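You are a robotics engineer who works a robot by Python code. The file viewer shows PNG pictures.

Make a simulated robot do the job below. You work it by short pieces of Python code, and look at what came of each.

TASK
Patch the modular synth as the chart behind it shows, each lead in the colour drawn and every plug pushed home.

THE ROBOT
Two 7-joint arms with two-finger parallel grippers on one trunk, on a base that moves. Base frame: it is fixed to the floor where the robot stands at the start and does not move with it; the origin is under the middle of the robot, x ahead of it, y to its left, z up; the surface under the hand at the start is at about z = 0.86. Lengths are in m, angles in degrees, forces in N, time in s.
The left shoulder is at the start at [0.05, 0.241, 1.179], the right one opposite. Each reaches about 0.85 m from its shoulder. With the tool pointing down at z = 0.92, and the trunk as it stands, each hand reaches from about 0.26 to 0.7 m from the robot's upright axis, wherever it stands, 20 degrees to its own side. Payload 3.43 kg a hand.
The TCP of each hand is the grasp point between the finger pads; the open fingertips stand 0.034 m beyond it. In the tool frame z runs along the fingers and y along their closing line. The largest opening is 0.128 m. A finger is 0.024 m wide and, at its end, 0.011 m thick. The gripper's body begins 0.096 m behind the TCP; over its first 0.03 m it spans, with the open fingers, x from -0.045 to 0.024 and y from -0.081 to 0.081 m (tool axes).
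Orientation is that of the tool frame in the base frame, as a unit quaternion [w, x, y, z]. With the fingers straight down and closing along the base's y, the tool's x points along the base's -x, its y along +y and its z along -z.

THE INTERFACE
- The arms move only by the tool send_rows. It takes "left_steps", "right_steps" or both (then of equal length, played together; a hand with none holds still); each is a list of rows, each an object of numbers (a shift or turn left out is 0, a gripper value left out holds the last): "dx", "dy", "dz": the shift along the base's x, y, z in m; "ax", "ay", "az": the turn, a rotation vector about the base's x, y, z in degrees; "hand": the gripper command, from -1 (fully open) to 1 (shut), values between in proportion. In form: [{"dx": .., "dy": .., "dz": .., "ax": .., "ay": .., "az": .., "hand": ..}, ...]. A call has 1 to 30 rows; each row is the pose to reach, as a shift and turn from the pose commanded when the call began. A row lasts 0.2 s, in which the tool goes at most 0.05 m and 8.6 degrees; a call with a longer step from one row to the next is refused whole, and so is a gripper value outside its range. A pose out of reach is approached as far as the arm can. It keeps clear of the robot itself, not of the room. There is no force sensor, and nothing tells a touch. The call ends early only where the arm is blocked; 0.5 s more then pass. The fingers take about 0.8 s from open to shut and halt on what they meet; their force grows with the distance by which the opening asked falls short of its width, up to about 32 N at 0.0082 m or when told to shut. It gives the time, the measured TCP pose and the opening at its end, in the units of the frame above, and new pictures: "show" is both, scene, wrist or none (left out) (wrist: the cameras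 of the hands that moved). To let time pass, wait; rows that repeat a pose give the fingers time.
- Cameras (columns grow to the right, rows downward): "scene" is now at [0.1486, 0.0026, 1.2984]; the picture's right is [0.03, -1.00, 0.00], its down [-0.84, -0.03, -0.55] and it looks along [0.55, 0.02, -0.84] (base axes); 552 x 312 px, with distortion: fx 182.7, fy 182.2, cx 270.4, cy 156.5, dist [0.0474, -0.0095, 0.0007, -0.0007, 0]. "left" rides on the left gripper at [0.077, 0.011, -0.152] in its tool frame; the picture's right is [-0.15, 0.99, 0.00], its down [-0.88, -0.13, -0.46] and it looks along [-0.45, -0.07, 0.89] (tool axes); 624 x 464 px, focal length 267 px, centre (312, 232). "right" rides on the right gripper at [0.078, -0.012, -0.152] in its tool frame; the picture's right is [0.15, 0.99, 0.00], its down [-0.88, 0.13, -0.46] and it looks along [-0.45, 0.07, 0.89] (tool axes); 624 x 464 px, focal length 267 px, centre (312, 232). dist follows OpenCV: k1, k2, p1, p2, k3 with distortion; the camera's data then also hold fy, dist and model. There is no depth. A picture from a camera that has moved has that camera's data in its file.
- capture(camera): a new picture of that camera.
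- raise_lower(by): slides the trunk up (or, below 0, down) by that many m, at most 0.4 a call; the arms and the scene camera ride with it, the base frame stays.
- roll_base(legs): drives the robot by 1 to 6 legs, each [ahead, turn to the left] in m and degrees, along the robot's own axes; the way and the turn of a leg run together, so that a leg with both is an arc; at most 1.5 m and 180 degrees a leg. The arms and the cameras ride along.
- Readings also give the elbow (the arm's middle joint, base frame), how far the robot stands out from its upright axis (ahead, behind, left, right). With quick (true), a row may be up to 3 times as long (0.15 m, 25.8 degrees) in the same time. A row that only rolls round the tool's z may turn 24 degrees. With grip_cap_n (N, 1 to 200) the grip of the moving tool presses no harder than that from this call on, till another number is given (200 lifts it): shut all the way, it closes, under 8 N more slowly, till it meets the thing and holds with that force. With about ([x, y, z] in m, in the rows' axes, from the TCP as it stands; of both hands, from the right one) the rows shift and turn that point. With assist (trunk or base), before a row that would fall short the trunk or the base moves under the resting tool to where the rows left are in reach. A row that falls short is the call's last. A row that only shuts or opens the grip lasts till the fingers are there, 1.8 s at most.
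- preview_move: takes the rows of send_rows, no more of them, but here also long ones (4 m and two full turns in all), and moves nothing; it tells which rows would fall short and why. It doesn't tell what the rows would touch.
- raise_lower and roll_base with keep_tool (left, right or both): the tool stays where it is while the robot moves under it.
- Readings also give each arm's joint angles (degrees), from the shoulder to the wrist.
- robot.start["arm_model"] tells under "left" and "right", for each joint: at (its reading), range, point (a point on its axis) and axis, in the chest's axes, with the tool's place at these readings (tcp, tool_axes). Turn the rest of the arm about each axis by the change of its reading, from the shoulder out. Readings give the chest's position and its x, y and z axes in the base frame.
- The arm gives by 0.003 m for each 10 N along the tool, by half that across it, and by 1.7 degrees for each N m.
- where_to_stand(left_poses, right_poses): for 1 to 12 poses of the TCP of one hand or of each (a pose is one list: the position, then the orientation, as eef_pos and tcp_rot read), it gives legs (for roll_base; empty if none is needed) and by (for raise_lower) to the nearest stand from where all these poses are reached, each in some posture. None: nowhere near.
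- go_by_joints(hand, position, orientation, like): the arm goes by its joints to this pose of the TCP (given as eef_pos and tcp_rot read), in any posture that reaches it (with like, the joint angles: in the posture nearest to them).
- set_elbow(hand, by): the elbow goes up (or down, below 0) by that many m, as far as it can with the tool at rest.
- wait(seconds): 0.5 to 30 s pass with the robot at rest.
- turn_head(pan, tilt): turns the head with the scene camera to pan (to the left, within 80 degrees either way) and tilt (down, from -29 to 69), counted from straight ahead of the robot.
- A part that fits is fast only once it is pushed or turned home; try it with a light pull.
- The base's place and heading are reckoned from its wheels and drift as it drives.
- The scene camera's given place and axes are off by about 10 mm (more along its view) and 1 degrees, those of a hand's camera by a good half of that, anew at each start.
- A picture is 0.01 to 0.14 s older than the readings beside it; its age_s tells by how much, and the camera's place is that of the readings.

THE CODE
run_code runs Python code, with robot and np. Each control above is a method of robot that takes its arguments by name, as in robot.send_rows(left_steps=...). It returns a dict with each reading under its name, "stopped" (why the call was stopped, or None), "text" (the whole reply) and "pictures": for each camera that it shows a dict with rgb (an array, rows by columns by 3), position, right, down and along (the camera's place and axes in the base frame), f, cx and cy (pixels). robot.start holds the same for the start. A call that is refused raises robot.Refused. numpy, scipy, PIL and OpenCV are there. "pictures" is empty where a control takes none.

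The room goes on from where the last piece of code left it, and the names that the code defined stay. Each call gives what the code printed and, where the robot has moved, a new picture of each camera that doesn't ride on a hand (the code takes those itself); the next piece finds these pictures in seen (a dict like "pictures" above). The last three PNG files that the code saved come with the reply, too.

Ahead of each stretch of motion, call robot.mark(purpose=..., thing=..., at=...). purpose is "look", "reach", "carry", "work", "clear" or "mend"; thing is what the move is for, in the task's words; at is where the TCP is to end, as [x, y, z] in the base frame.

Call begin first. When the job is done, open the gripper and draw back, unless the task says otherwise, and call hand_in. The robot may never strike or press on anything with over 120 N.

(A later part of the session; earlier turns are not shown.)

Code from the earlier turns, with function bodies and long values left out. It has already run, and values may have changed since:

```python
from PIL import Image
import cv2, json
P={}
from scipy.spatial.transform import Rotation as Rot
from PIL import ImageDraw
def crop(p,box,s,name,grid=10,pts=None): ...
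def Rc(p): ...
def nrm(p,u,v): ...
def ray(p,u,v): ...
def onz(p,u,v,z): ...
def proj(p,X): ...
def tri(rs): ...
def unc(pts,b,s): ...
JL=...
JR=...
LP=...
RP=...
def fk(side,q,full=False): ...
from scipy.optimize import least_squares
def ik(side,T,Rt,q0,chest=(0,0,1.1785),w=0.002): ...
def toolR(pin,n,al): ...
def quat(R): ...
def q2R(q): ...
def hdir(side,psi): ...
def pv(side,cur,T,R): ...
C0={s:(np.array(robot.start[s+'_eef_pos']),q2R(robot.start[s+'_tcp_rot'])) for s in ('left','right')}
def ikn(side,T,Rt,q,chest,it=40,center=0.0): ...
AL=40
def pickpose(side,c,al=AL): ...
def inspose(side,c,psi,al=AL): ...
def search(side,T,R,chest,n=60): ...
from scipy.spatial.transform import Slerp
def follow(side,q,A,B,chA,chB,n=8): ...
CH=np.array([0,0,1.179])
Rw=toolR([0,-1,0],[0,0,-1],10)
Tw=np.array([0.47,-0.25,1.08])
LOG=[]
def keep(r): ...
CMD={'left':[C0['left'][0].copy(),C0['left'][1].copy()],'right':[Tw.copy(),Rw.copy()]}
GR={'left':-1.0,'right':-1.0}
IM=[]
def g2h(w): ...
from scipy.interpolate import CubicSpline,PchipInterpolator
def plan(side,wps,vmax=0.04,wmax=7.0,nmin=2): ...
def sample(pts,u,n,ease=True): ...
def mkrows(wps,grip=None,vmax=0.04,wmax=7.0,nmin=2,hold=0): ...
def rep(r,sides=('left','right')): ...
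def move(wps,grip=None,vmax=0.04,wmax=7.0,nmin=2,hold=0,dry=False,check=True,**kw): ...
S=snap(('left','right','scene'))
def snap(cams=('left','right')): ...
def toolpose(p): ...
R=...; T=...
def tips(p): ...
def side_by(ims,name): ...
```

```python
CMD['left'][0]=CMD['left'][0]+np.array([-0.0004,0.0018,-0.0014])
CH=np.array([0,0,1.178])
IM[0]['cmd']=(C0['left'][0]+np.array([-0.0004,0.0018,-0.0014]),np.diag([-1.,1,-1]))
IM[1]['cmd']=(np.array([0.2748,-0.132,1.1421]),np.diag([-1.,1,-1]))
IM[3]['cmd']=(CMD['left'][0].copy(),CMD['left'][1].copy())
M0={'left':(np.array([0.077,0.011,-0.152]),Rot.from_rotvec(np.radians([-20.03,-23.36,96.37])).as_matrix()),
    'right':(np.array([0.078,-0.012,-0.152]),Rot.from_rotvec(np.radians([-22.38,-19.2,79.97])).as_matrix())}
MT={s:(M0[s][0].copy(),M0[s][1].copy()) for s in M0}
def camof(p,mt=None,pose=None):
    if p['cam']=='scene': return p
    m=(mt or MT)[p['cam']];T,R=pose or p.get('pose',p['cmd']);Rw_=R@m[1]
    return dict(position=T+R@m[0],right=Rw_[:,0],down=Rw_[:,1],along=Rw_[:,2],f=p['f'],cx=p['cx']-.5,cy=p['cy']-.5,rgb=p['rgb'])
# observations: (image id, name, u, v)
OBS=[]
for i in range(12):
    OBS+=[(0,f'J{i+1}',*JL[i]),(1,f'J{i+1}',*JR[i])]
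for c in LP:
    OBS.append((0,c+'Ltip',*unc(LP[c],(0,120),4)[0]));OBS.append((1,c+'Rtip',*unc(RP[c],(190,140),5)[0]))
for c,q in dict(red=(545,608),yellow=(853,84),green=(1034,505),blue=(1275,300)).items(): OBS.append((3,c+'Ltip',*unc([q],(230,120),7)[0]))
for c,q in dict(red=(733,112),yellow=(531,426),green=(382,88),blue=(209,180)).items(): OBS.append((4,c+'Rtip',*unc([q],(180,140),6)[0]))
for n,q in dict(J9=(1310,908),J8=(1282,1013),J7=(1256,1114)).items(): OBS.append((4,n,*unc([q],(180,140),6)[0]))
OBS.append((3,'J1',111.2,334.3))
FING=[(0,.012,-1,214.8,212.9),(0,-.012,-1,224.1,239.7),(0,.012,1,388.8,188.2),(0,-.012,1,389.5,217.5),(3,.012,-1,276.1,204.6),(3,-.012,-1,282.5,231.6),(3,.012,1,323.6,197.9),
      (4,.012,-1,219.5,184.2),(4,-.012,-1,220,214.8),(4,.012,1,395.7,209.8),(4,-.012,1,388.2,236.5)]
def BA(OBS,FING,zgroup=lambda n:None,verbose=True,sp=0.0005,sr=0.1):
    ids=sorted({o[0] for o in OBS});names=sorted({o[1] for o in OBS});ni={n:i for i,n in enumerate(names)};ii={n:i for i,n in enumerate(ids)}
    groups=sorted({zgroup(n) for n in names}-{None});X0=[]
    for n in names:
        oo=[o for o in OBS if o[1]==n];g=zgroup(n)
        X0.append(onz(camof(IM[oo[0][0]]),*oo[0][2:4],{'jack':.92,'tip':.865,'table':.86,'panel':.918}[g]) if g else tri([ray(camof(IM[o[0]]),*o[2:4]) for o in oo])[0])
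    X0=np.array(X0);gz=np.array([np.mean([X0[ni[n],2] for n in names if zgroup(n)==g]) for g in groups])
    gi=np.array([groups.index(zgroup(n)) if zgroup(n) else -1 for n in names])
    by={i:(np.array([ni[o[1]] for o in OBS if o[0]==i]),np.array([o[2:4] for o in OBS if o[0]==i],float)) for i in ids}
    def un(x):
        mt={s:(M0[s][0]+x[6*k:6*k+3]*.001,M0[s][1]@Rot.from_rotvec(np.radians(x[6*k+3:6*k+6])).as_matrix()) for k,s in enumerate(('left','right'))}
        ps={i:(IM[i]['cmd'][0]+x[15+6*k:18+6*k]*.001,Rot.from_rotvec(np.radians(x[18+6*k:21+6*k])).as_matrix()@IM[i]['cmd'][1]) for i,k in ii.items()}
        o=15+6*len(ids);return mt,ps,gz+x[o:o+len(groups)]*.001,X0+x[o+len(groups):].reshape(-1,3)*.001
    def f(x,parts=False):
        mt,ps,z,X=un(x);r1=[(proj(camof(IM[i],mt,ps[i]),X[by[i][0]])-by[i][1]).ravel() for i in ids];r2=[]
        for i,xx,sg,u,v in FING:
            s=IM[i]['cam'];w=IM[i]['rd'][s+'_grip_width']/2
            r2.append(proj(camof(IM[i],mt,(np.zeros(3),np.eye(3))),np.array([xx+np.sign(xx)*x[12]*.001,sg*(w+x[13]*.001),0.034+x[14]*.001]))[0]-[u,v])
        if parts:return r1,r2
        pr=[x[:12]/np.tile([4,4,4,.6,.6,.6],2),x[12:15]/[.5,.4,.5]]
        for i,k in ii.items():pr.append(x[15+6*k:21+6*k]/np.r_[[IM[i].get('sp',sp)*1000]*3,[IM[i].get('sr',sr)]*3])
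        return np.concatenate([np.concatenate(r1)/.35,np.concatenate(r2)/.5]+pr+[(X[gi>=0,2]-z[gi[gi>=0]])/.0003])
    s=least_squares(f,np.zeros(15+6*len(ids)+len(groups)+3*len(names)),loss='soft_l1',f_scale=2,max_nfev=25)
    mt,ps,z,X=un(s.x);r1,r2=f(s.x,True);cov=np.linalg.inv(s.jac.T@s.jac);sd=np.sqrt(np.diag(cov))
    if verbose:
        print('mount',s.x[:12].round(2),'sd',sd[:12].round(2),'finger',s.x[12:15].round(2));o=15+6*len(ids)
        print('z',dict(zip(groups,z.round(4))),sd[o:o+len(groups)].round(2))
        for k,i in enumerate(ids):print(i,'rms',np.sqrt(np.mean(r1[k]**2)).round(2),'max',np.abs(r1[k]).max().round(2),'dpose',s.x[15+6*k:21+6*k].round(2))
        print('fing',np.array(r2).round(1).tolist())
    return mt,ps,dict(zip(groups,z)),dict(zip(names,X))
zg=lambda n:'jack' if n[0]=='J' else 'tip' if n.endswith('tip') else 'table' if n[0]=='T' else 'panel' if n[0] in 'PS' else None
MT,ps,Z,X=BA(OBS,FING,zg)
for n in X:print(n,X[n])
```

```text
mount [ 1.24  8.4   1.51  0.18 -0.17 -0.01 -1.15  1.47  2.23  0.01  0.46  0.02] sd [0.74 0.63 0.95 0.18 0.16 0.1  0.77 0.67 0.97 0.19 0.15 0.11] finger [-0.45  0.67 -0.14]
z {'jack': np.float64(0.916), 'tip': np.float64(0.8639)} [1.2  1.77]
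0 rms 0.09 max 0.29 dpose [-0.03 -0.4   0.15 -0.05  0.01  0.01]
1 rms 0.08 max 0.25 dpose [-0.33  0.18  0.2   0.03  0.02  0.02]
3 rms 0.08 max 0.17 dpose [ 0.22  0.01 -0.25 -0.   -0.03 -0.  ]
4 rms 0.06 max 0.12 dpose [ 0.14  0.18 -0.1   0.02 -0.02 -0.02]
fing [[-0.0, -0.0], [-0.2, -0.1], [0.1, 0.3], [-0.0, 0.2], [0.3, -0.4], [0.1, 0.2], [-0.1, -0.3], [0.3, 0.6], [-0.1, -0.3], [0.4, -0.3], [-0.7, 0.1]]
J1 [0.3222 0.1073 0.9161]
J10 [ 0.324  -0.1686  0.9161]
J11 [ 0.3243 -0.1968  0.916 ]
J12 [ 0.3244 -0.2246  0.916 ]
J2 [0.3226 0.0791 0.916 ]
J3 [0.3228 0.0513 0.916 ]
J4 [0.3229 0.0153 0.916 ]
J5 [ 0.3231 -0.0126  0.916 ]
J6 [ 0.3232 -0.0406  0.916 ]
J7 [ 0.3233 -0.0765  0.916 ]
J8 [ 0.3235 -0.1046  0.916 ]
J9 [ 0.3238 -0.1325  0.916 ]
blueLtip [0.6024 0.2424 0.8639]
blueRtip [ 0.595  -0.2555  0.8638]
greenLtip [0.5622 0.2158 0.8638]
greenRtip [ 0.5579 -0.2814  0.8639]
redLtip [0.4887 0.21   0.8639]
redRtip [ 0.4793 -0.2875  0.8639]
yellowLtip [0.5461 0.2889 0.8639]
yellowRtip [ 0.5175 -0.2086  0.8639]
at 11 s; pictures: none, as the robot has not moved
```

```python
from scipy.ndimage import map_coordinates,gaussian_filter
def colscore(rgb,c):
    a=rgb.astype(float)+4;R,G,B=a[...,0],a[...,1],a[...,2]
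    if c=='red': return R-1.75*G+0.0*B
    if c=='green': return G-1.1*R
    if c=='blue': return B-1.1*R
    if c=='yellow': return 0.5*(R+G)-2.4*B
PD=dict(pin=0.014,rp=0.00175,body=0.027,rb=0.0055,rel=0.010,r1=0.0038,r2=0.0022)
def plugoutline(cam,S,ax):
    # S: centre of the shoulder, ax: unit vector toward the pin
    e1=np.cross(ax,[0.3,0.2,0.9]) if abs(ax[2])<.8 else np.cross(ax,[1,0,0]);e1/=np.linalg.norm(e1);e2=np.cross(ax,e1)
    th=np.linspace(0,2*np.pi,40);ring=lambda s,r:S+s*ax+r*(np.outer(np.cos(th),e1)+np.outer(np.sin(th),e2))
    out=[]
    for rs in ([(0,PD['rb']),(-PD['body'],PD['rb'])],[(0,PD['rp']),(PD['pin']-.0015,PD['rp']),(PD['pin'],.0007)],[(-PD['body'],PD['r1']),(-PD['body']-PD['rel'],PD['r2'])]):
        uv=proj(cam,np.vstack([ring(*a) for a in rs])).astype(np.float32);out.append(cv2.convexHull(uv)[:,0])
    return out
def overlay(cam,box,s,polys=(),pts=None,grid=10):
    im=crop(cam,box,s,None,grid,pts);d=ImageDraw.Draw(im)
    for pl in polys:
        q=(np.array(pl)-np.array(box[:2])+.5)*s;d.line([tuple(v) for v in np.vstack([q,q[:1]])],fill=(0,255,255))
    return im
def around(cam,Xc,hw,hh):
    u,v=proj(cam,Xc)[0];return (int(u-hw),int(v-hh),int(u-hw)+2*hw,int(v-hh)+2*hh)
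ZA=0.864
man={('red','L'):(3,[(555,691),(570,885),(574,950)],(230,120),7),('yellow','L'):(3,[(860,151),(873,325),(879,395)],(230,120),7),('green','L'):(3,[(1046,582),(1078,772),(1087,840)],(230,120),7),('blue','L'):(3,[(1291,375),(1323,562),(1334,630)],(230,120),7),
 ('red','R'):(4,[(723,173),(709,293),(699,340)],(180,140),6),('yellow','R'):(4,[(521,481),(506,590),(497,630)],(180,140),6),('green','R'):(4,[(379,148),(370,272),(363,318)],(180,140),6),('blue','R'):(1,[(217,802),(283,809),(309,813)],(190,140),5)}
PLUG={};ims=[]
for (c,e),(i,q,b,s) in man.items():
    cam=camof(IM[i],MT,ps[i]);W=np.array([onz(cam,*u,ZA) for u in unc(q,b,s)]);tip=X[c+e+'tip'].copy();tip[2]=ZA
    ax=tip-W[2];ax/=np.linalg.norm(ax);PLUG[c,e]=(tip-ax*PD['pin'],ax)
    print(c,e,'along',((tip-W)@ax*1000).round(1),'side',(np.cross(ax,W-tip)[:,2]*1000).round(1),'yaw',np.degrees(np.arctan2(ax[0],abs(ax[1]))).round(1))
    ims.append(overlay(cam,around(cam,tip-ax*.024,22 if i!=1 else 30,32),9,plugoutline(cam,*PLUG[c,e])))
side_by(ims[:4],'a.png');side_by(ims[4:],'b.png')
```

```text
red L along [12.8 42.  51.4] side [-0.4 -0.2  0. ] yaw 1.6
yellow L along [11.8 41.2 52.7] side [-0.2  0.   0. ] yaw 4.0
green L along [12.2 40.9 50.8] side [ 0.  -0.2 -0. ] yaw 1.1
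blue L along [12.3 41.5 51.7] side [-0.3 -0.1 -0. ] yaw 2.0
red R along [13.6 41.3 52.6] side [ 0.2 -0.7  0. ] yaw -1.0
yellow R along [13.8 42.  52.8] side [ 0.1 -0.6  0. ] yaw -3.4
green R along [13.2 41.4 52.4] side [-0.4 -0.7  0. ] yaw -0.7
blue R along [12.9 40.  50.7] side [-0.9 -0.7  0. ] yaw 0.6
at 11 s; pictures: a.png, b.png
```

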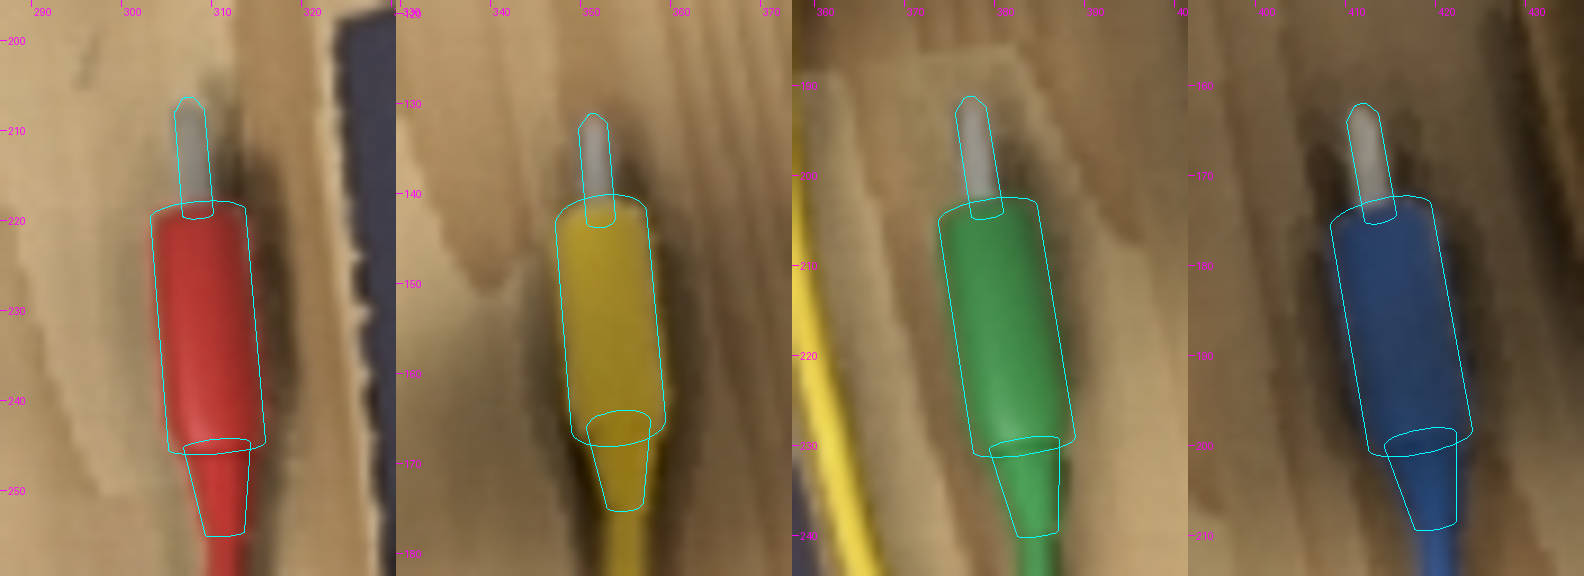

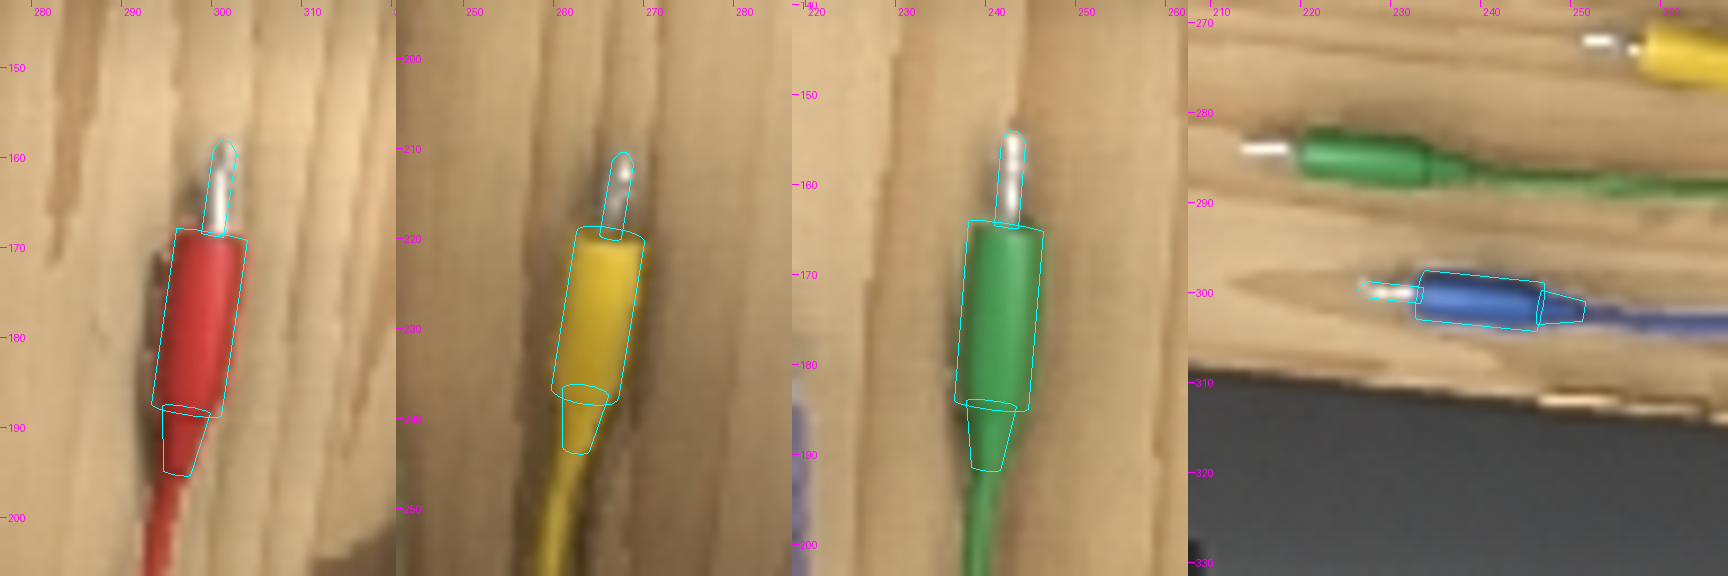

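```python
PD['body']=0.028
cm=lambda i:camof(IM[i],MT,ps.get(i))
print('AMP knob top',tri([ray(cm(4),*unc([(1047,640)],(180,140),6)[0]),ray(cm(1),*unc([(324,494)],(190,140),5)[0]),ray(cm(0),*unc([(311,503)],(0,120),4)[0])]))
print('LFO knob top',onz(cm(0),*unc([(1023,401)],(0,120),4)[0],0.932))
print('screw',tri([ray(cm(4),*unc([(979,416)],(180,140),6)[0]),ray(cm(1),*unc([(206,500)],(190,140),5)[0]),ray(cm(0),*unc([(279,534)],(0,120),4)[0])]))
print('cheek top',tri([ray(cm(4),*unc([(962,322)],(180,140),6)[0]),ray(cm(1),*unc([(148,514)],(190,140),5)[0])]))
T,R=CMD['left'];sc=IM[5]
polys=[proj(sc,np.array([T+R@np.array([x,y,z]) for x,z in((-.045,-.096),(.024,-.096),(.024,-.126),(-.045,-.126))])) for y in(-.081,)]
polys.append(proj(sc,np.array([T+R@np.array([x,-.028,z]) for x,z in((-.012,.034),(.012,.034),(.012,-.09),(-.012,-.09))])))
side_by([overlay(sc,(180,100,290,215),7,polys),overlay(sc,(350,20,500,205),5)],'a.png')
```

```text
AMP knob top (array([ 0.402 , -0.1958,  0.9344]), [np.float64(0.00025920145854735777), np.float64(0.00038434826228309586), np.float64(0.00031140650342104624)])
LFO knob top [0.401  0.0793 0.932 ]
screw (array([ 0.4208, -0.2362,  0.9158]), [np.float64(0.00012877383637718482), np.float64(0.0004321891768660391), np.float64(0.0005332454152801683)])
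cheek top (array([ 0.4278, -0.2547,  0.9161]), [np.float64(0.00031204442682670905), np.float64(0.00031204442682665397)])
at 11 s; pictures: a.png
```

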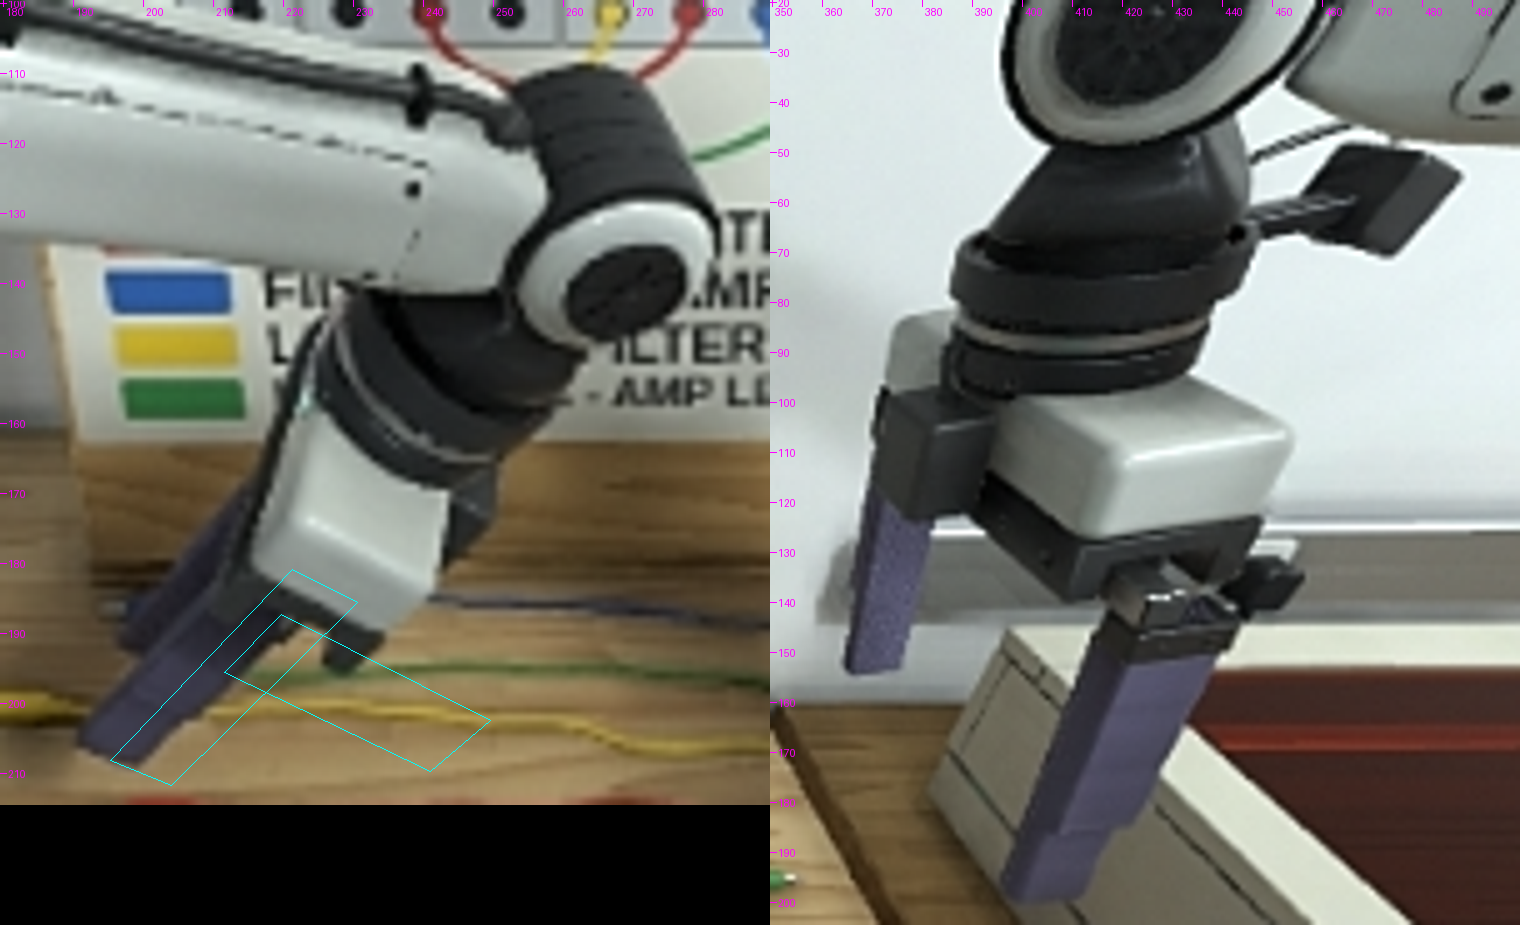

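```python
OFF=np.array([-0.0118,0,0.034]);SA=0.0225;ZT=0.8585
def grasp(c,e,zt=None,al=AL):
    S_,ax=PLUG[c,e];R=toolR(ax,[0,0,-1],al);A=S_-ax*SA;A[2]=ZT if zt is None else zt
    return A-R@OFF,R
T,R=grasp('red','L')
robot.mark(purpose='reach',thing='red lead, left plug',at=T.tolist())
move({'left':[(T+[0,0,0.012],R)]},grip={'left':g2h(0.028)},vmax=0.022)
S=snap(('left',));cam=camof(S['left'])
overlay(cam,(230,120,470,290),6,sum([plugoutline(cam,*PLUG[c,'L']) for c in LP],[])).save('a.png')
```

```text
left pos [0.4878 0.1605 0.9061] err mm [ 0.5 -0.2  2. ] rot err [-0.13  0.02  0.17] w 0.028 q [100.7, 3.6, -123.7, 77.6, 93.5, -97.7, -22.6]
t 12.0 stopped None base [-0.0015, -0.0025, 0.1] chest [-0.0004, 0.0014, 1.1788]
ids {'left': 6}
at 12 s; pictures: scene, a.png
```

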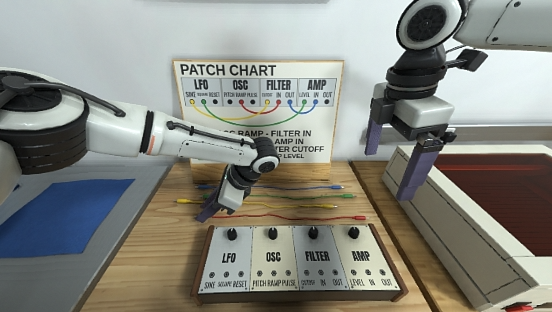

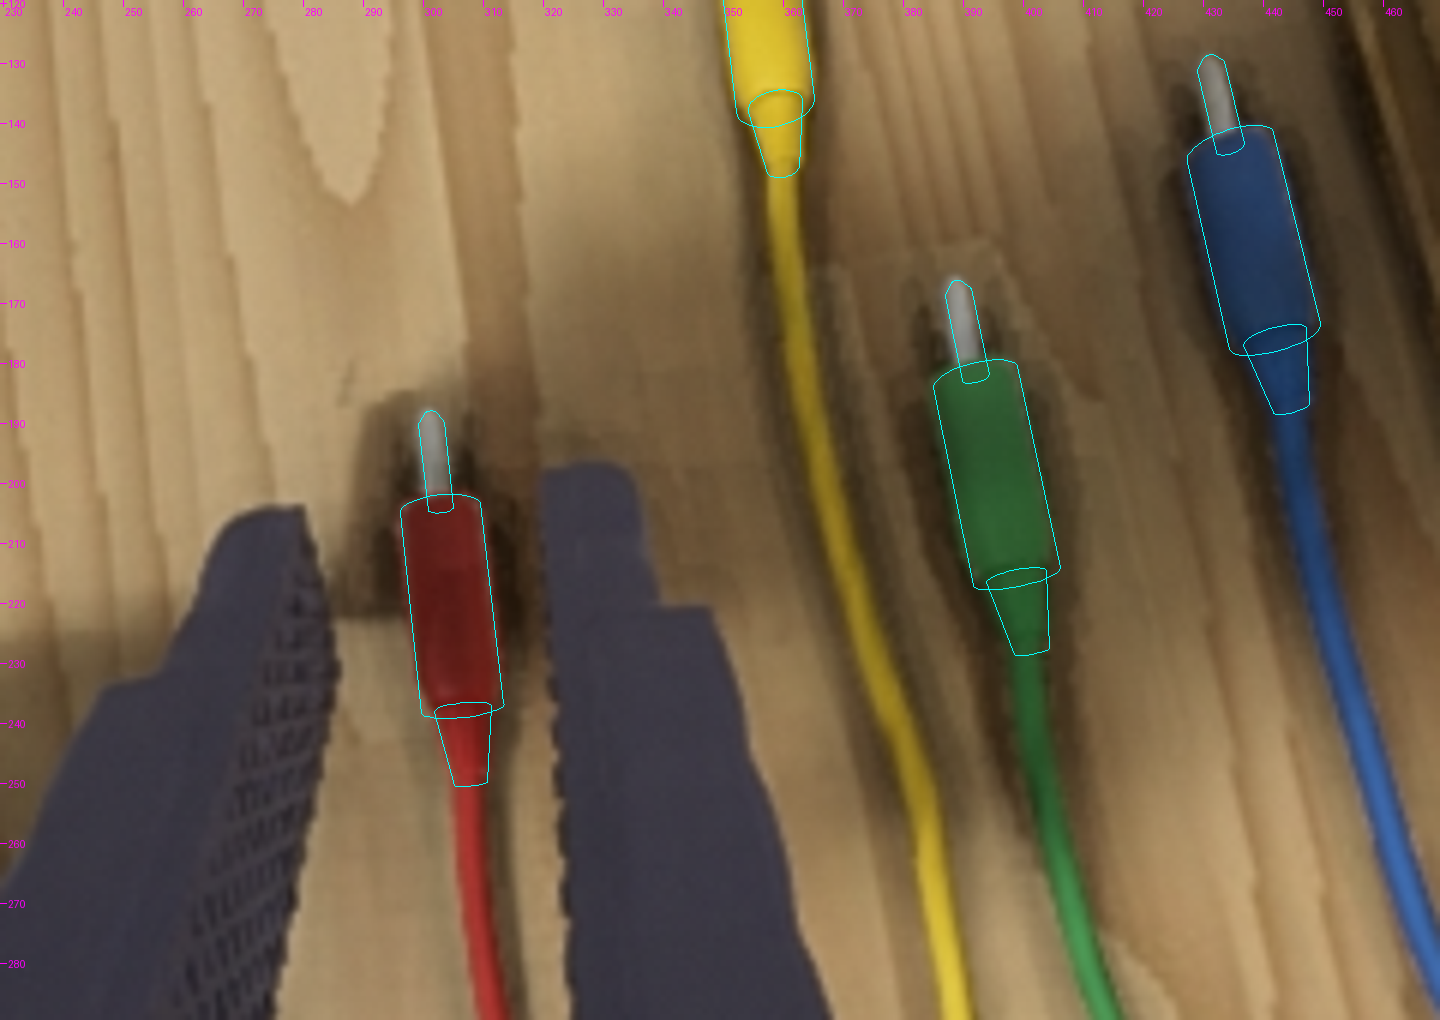

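```python
def selfmask(p,grow=5):
    s=p['cam'];m=np.zeros(p['rgb'].shape[:2],np.uint8);c=camof(p,MT,(np.zeros(3),np.eye(3)));w=p['rd'][s+'_grip_width']/2
    for sg in(-1,1):
        for z0,z1,t in((.034,-.005,.011),(.0,-.1,.02)):
            q=proj(c,np.array([[x,sg*(w+y),z] for x in(-.013,.013) for y in(0,t) for z in(z0,z1)]));cv2.fillConvexPoly(m,cv2.convexHull(q.astype(np.int32)),1)
    poly=[(0,400),(55,345),(190,328),(510,298),(565,305),(624,420),(624,464),(0,464)] if s=='left' else [(0,320),(55,285),(110,292),(540,332),(624,420),(624,464),(0,464)]
    cv2.fillPoly(m,[np.array(poly,np.int32)],1)
    return cv2.dilate(m,np.ones((2*grow+1,2*grow+1),np.uint8))>0
def leadmask(rgb,grow=3):
    h=cv2.cvtColor(rgb,cv2.COLOR_RGB2HSV).astype(int);H,Sa=h[...,0],h[...,1]
    m=((Sa>150)&((H<8)|(H>170)))|((Sa>175)&(H>18)&(H<35))|((Sa>80)&(H>=40)&(H<130))
    return cv2.dilate(m.astype(np.uint8),np.ones((2*grow+1,2*grow+1),np.uint8))>0
def ortho(i,z,xr,yr,res,cam=None):
    p=IM[i];cam=cam or camof(p,MT,ps.get(i));xs=np.arange(xr[0],xr[1],res);ys=np.arange(yr[0],yr[1],res)
    G=np.stack([*np.meshgrid(xs,ys,indexing='ij'),np.full((len(xs),len(ys)),z)],-1).reshape(-1,3)
    uv=proj(cam,G).reshape(len(xs),len(ys),2).astype(np.float32);front=((G-cam['position'])@cam['along']>0.02).reshape(uv.shape[:2])
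    g=np.log(cv2.cvtColor(p['rgb'],cv2.COLOR_RGB2GRAY).astype(np.float32)+20)
    ok=~(selfmask(p)|leadmask(p['rgb']))
    return cv2.remap(g,uv[...,0],uv[...,1],cv2.INTER_CUBIC),(cv2.remap(ok.astype(np.uint8),uv[...,0],uv[...,1],cv2.INTER_NEAREST)>0)&front,xs,ys
def matchplane(iref,others,z,xr,yr,prefix,res=0.0007,hw=14,sr_=6,n=60,thr=0.8,keepm=None,blur=1.0):
    hp=lambda a:cv2.GaussianBlur(a,(0,0),blur)-cv2.GaussianBlur(a,(0,0),5)
    A,mA,xs,ys=ortho(iref,z,xr,yr,res);A=hp(A)
    if keepm is not None:mA&=keepm(*np.meshgrid(xs,ys,indexing='ij'))
    er=lambda m,k:cv2.erode(m.astype(np.uint8),np.ones((2*k+1,2*k+1),np.uint8),borderValue=0,borderType=cv2.BORDER_CONSTANT)
    pts=cv2.goodFeaturesToTrack(A,n,0.01,hw,mask=er(mA,hw+2),blockSize=2*hw-3);out=[];cnt={}
    if pts is None:return out
    Bs={i:ortho(i,z,xr,yr,res) for i in others};Bs={i:(hp(b[0]),er(b[1],hw+3)) for i,b in Bs.items()}
    for k,(c,r_) in enumerate(pts[:,0].astype(int)):
        got=[]
        for i,(B,mB) in Bs.items():
            k_=hw+sr_
            if not mB[r_,c] or r_<k_ or c<k_ or r_+k_>=B.shape[0] or c+k_>=B.shape[1]:continue
            N=cv2.matchTemplate(B[r_-k_:r_+k_+1,c-k_:c+k_+1],A[r_-hw:r_+hw+1,c-hw:c+hw+1],cv2.TM_CCOEFF_NORMED)
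            a,b=np.unravel_index(N.argmax(),N.shape)
            if N[a,b]<thr or a in(0,2*sr_) or b in(0,2*sr_):continue
            g=np.array([N[a+1,b]-N[a-1,b],N[a,b+1]-N[a,b-1]])/2;xy=(N[a+1,b+1]+N[a-1,b-1]-N[a+1,b-1]-N[a-1,b+1])/4
            H=np.array([[N[a+1,b]+N[a-1,b]-2*N[a,b],xy],[xy,N[a,b+1]+N[a,b-1]-2*N[a,b]]])
            if np.linalg.eigvalsh(-H)[0]<0.02:continue
            d=np.array([a,b])-sr_-np.linalg.solve(H,g)
            got.append((i,f'{prefix}{k}',*proj(cm(i),[xs[r_]+d[0]*res,ys[c]+d[1]*res,z])[0]));cnt[i]=cnt.get(i,0)+1
        if got: out+=got+[(iref,f'{prefix}{k}',*proj(cm(iref),[xs[r_],ys[c],z])[0])]
    print(prefix,cnt);return out
O1=matchplane(3,[6,0],0.8585,(0.24,0.61),(0.135,0.33),'Ta')
O2=matchplane(4,[1],0.8585,(0.435,0.61),(-0.315,-0.08),'Tb',blur=1.5)
O3=matchplane(1,[0,4,3],0.915,(0.297,0.428),(-0.243,0.126),'Pa',keepm=lambda x,y:(np.abs(x-.323)>.006)&(x<.388),hw=9,blur=1.5)
O6=[(6,c+'Ltip',*unc([q],(230,120),6)[0]) for c,q in dict(red=(429,408),green=(955,278),blue=(1211,54)).items()]
FING+=[(6,.012,-1,*unc([(304,506)],(230,120),6)[0]),(6,-.012,-1,*unc([(341,668)],(230,120),6)[0]),(6,.012,1,*unc([(541,471)],(230,120),6)[0])]
OBS2=OBS+O6+O1+O2+O3
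MT,ps,Z,X=BA(OBS2,FING,zg)
print({n:X[n] for n in X if n.endswith('tip') or n in('J1','J12')})
```

```text
Ta {6: 20, 0: 11}
Tb {}
Pa {0: 30, 4: 3}
mount [ 1.34  8.63  1.06  0.17 -0.22 -0.   -1.03  1.32  1.91  0.    0.5   0.03] sd [0.64 0.46 0.83 0.15 0.12 0.09 0.69 0.65 0.88 0.17 0.15 0.1 ] finger [-0.46  0.73 -0.24]
z {'jack': np.float64(0.9163), 'panel': np.float64(0.9162), 'table': np.float64(0.8578), 'tip': np.float64(0.8639)} [0.97 0.98 1.09 1.35]
0 rms 0.17 max 0.94 dpose [-0.11 -0.21 -0.02 -0.01 -0.    0.02]
1 rms 0.06 max 0.25 dpose [-0.43  0.19  0.25  0.04  0.03  0.02]
3 rms 0.12 max 0.37 dpose [ 0.17  0.35 -0.38  0.03 -0.07 -0.07]
4 rms 0.06 max 0.11 dpose [ 0.19  0.22 -0.12  0.02 -0.02 -0.02]
6 rms 0.14 max 0.48 dpose [ 0.15 -0.62  0.26 -0.03  0.07  0.09]
fing [[0.1, -0.0], [-0.1, -0.2], [0.1, 0.2], [-0.1, 0.1], [0.3, -0.4], [0.0, 0.1], [-0.0, -0.3], [0.3, 0.6], [-0.1, -0.3], [0.4, -0.2], [-0.7, 0.1], [-0.0, -0.1], [-0.2, 0.4], [0.0, 0.1]]
{'J1': array([0.3221, 0.1076, 0.9163]), 'J12': array([ 0.3241, -0.2244,  0.9162]), 'blueLtip': array([0.6028, 0.2425, 0.864 ]), 'blueRtip': array([ 0.595 , -0.2555,  0.8639]), 'greenLtip': array([0.5623, 0.216 , 0.8639]), 'greenRtip': array([ 0.5579, -0.2814,  0.864 ]), 'redLtip': array([0.4887, 0.2102, 0.864 ]), 'redRtip': array([ 0.4793, -0.2874,  0.8639]), 'yellowLtip': array([0.5463, 0.2892, 0.8639]), 'yellowRtip': array([ 0.5175, -0.2085,  0.864 ])}
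at 12 s; pictures: none, as the robot has not moved
```

```python
ZT=0.8582
for c in LP:
    for e in 'LR':
        tip=X[c+e+'tip'].copy();tip[2]=ZT+0.0055;PLUG[c,e]=(tip-PLUG[c,e][1]*PD['pin'],PLUG[c,e][1])
T,R=grasp('red','L')
robot.mark(purpose='reach',thing='red lead, left plug',at=T.tolist())
move({'left':[(T,R)]},vmax=0.008)
Sa=snap(('left',))
r=keep(robot.send_rows(left_steps=[{'hand':1.0}]));GR['left']=1.0;rep(r,['left'])
Sb=snap(('left',))
side_by([overlay(camof(s['left']),(255,165,355,265),8,plugoutline(camof(s['left']),*PLUG['red','L'])) for s in (Sa,Sb)],'a.png')
```

```text
left pos [0.4862 0.1604 0.8938] err mm [-1.1 -0.5  2. ] rot err [-0.13  0.02  0.17] w 0.0279 q [99.2, 3.1, -124.1, 76.8, 92.6, -97.0, -22.3]
t 12.9 stopped None base [-0.0015, -0.0025, 0.1] chest [-0.0009, 0.0013, 1.1789]
ids {'left': 7}
left pos [0.4864 0.1593 0.8937] err mm [-0.9 -1.6  1.9] rot err [0.02 0.01 0.17] w 0.01 q [99.1, 2.9, -124.1, 76.7, 92.6, -97.1, -22.2]
t 13.6 stopped None base [-0.0015, -0.0025, 0.1] chest [-0.001, 0.0002, 1.1787]
ids {'left': 8}
at 14 s; pictures: scene, a.png
```

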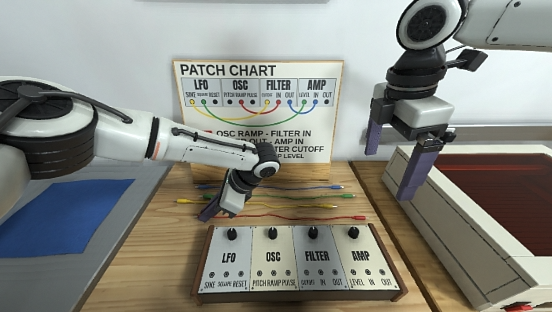

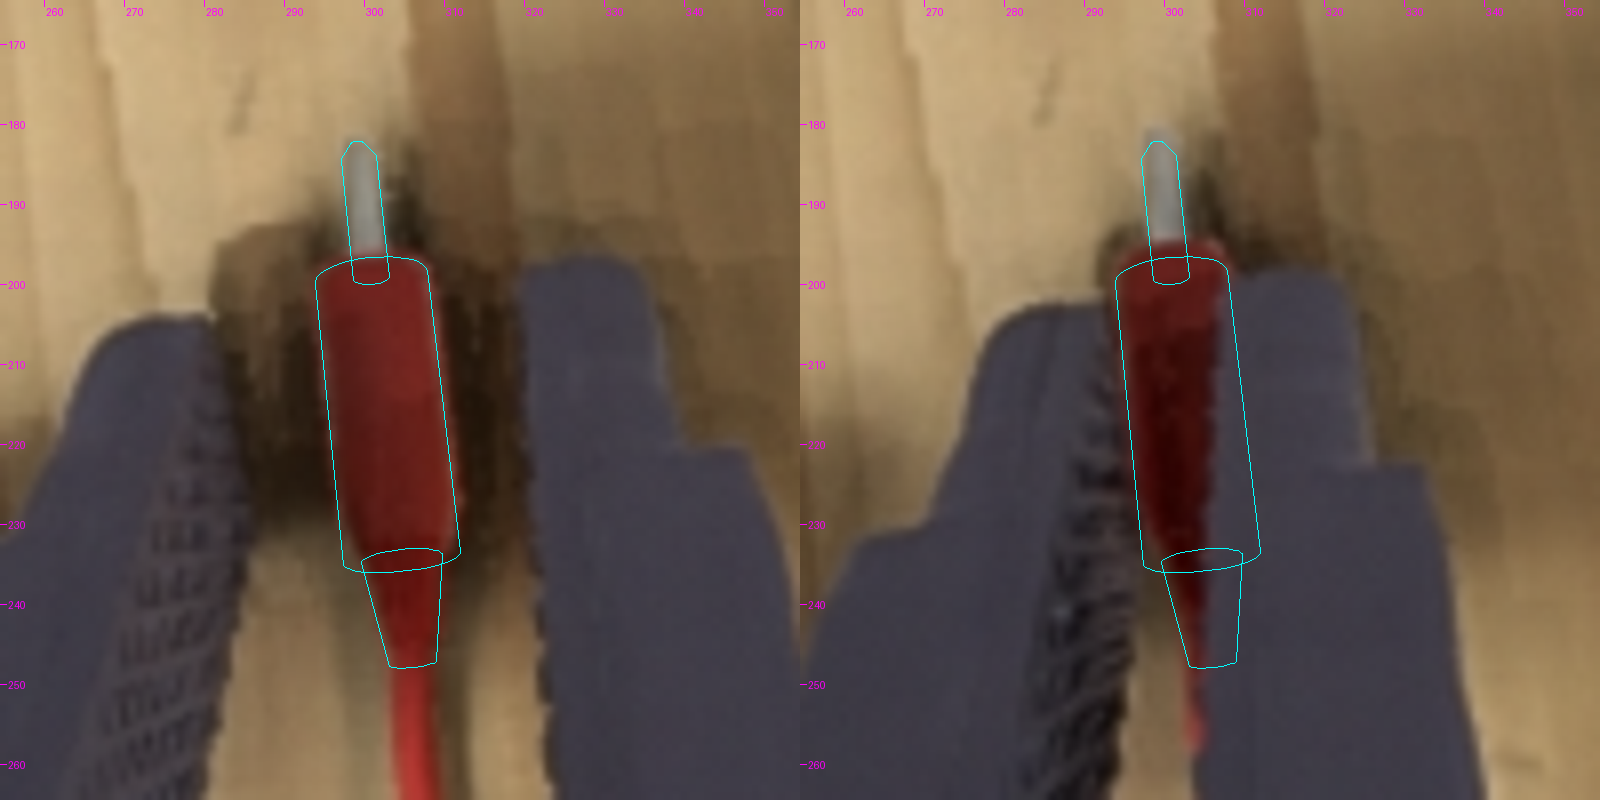

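```python
O1=matchplane(6,[3,7,8],0.8582,(0.24,0.61),(0.135,0.33),'Tc',res=0.0006)
for i in (7,8): IM[i]['sp']=0.0015
OBS3=OBS2+O1
MT,ps,Z,X=BA(OBS3,FING,zg)
for i in (0,3,6,7,8):
    p=IM[i];T,R=p['cmd'];rd=p['rd']
    print(i,'vision',((ps[i][0]-T)*1e3).round(1),'camread',((p['position']-R@M0['left'][0]-T)*1e3).round(1),'eef',((rd['left_eef_pos']-T)*1e3).round(1),'fk',((toolpose(p)[0]-T)*1e3).round(1),'chest',((rd['chest position']-CH)*1e3).round(1),p['age_s'])
r=robot.capture(camera='left');print(r['text'],r['pictures']['left']['position'],IM[8]['position'])
print(LOG[-1])
```

```text
Tc {3: 20, 7: 26, 8: 15}
mount [ 1.33  8.61  0.8   0.2  -0.21 -0.02 -1.07  1.3   1.77  0.02  0.51  0.03] sd [0.63 0.45 0.82 0.15 0.12 0.09 0.69 0.65 0.88 0.17 0.15 0.1 ] finger [-0.45  0.76 -0.3 ]
z {'jack': np.float64(0.9162), 'panel': np.float64(0.9162), 'table': np.float64(0.8576), 'tip': np.float64(0.8637)} [0.96 0.97 1.06 1.31]
0 rms 0.17 max 0.95 dpose [-0.11 -0.11 -0.01 -0.   -0.01  0.  ]
1 rms 0.06 max 0.27 dpose [-0.45  0.19  0.23  0.04  0.03  0.02]
3 rms 0.19 max 0.54 dpose [ 0.14  0.49 -0.54  0.05 -0.07 -0.12]
4 rms 0.06 max 0.12 dpose [ 0.2   0.22 -0.13  0.02 -0.03 -0.02]
6 rms 0.23 max 1.78 dpose [ 0.23 -0.43  0.13 -0.03  0.08  0.06]
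7 rms 0.4 max 1.9 dpose [ 0.24 -1.4   1.33 -0.01 -0.02  0.09]
8 rms 0.07 max 0.33 dpose [-0.58 -2.2   1.15  0.01  0.01  0.  ]
fing [[0.1, -0.1], [-0.1, -0.2], [0.0, 0.3], [-0.1, 0.1], [0.2, -0.4], [-0.0, 0.1], [-0.0, -0.3], [0.3, 0.6], [-0.1, -0.3], [0.4, -0.2], [-0.7, 0.1], [-0.0, -0.1], [-0.2, 0.4], [0.0, 0.1]]
0 vision [-0.1 -0.1 -0. ] camread [-0.4 -1.2  0.4] eef [ 0.4 -1.8  1.4] fk [-0.1 -0.1 -0.5] chest [0.9 0.7 0.3] 0.027
3 vision [ 0.1  0.5 -0.5] camread [ 2.   0.2 -0.5] eef [-0.2  1.1  0. ] fk [-0.   0.4 -0.5] chest [-0.6  0.1  1.9] 0.029
6 vision [ 0.2 -0.4  0.1] camread [ 1.7  0.9 -0.4] eef [ 0.5 -0.2  2. ] fk [ 0.1 -0.1  0.3] chest [-0.4  1.4  0.8] 0.046
7 vision [ 0.2 -1.4  1.3] camread [ 1.3 -2.   1.1] eef [-1.1 -0.5  2. ] fk [ 0.  -1.3  0.6] chest [-0.9  1.3  0.9] 0.03
8 vision [-0.6 -2.2  1.2] camread [ 1.4 -2.7  1.1] eef [-0.9 -1.6  1.9] fk [-0.5 -2.2  0.2] chest [-1.   0.2  0.7] 0.047
taken [0.4986 0.1192 1.0589] [0.4986 0.1192 1.0589]
{'stopped': None, 'time': 13.6, 'left_eef_pos': [0.4864, 0.1593, 0.8937], 'left_tcp_rot': [-0.239, 0.673, 0.656, 0.245], 'left_grip_width': 0.01, 'left_joint angles': [99.1, 2.9, -124.1, 76.7, 92.6, -97.1, -22.2], 'left_elbow': [0.3589, 0.2405, 1.2168], 'right_eef_pos': [0.4705, -0.25, 1.0801], 'right_tcp_rot': [-0.061, -0.703, 0.705, -0.063], 'right_grip_width': 0.128, 'right_joint angles': [122.9, 40.2, -111.3, 95.0, 108.1, -96.8, -40.2], 'right_elbow': [0.2626, -0.4246, 1.3038], "left joints allow a turn about the tool's z of": [150.0, -190.0], 'trunk travel left (down, up)': [-0.35, 0.051], 'robot x, y, heading': [-0.0015, -0.0025, 0.1], 'stands out': [0.551, 0.28, 0.309, 0.498], 'chest position': [-0.001, 0.0002, 1.1787], 'chest axes': [[1.0, 0.0, 0.0006], [0.0, 1.0, 0.0002], [-0.0006, -0.0002, 1.0]], 'head pan, tilt':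 [-0.1, 37.1]}
at 14 s; pictures: none, as the robot has not moved
```

```python
ZT=0.8590
INH={}
def inhand_from_table(side,c,e,pose):
    T,R=pose;S_,ax=PLUG[c,e];s=R.T@(S_-T);a=R.T@ax;s[1]=0;a[1]=0;INH[side]=(s,a/np.linalg.norm(a))
inhand_from_table('left','red','L',ps[8]);print(INH)
def holdpose(side,Sw,psi):
    s,a=INH[side];n=np.array([0,0,1.])-a*a[2];n/=np.linalg.norm(n)
    h=hdir(side,psi);dn=np.array([0,0,-1.])
    R=np.array([dn,h,np.cross(dn,h)]).T@np.array([a,n,np.cross(a,n)])
    return np.array(Sw)-R@s,R
TL,RL=holdpose('left',[0.49,0.06,0.965],55)
T0,R0=CMD['left']
TR,RR=grasp('red','R')
wl=[(T0+[0,-0.006,0.03],R0),(TL,RL)]
wr=[(TR+[0,0,0.06],RR)]
robot.mark(purpose='carry',thing='red lead, left plug',at=TL.tolist())
r=move({'left':wl,'right':wr},grip={'right':g2h(0.03)},vmax=0.025,wmax=6)
S=snap(('left','right','scene'))
crop(S['left'],(0,0,624,464),2,'a.png',40)
cam=camof(S['right']);overlay(cam,(170,120,400,300),6,sum([plugoutline(cam,*PLUG[c,'R']) for c in LP],[])).save('b.png')
crop(S['scene'],(140,110,420,312),5,'c.png',20)
```

```text
{'left': (array([0.0099, 0.    , 0.0466]), array([0.7659, 0.    , 0.6429]))}
left pos [0.4741 0.0824 1.0035] err mm [ 0.9 -1.6  1. ] rot err [-0.25  0.23 -0.09] w 0.0099 q [96.6, 58.2, -102.2, 124.1, 74.9, -33.8, 19.0]
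right pos [ 0.4814 -0.2394  0.9534] err mm [ 1.2 -1.3  0.8] rot err [-0.12  0.2  -0.12] w 0.0303 q [108.7, 16.8, -124.5, 89.0, 93.4, -99.4, -24.5]
t 18.0 stopped None base [-0.0015, -0.0025, 0.1] chest [-0.0011, 0.0006, 1.1776]
ids {'left': 9, 'right': 10, 'scene': 11}
at 18 s; pictures: scene, a.png, b.png, c.png
```

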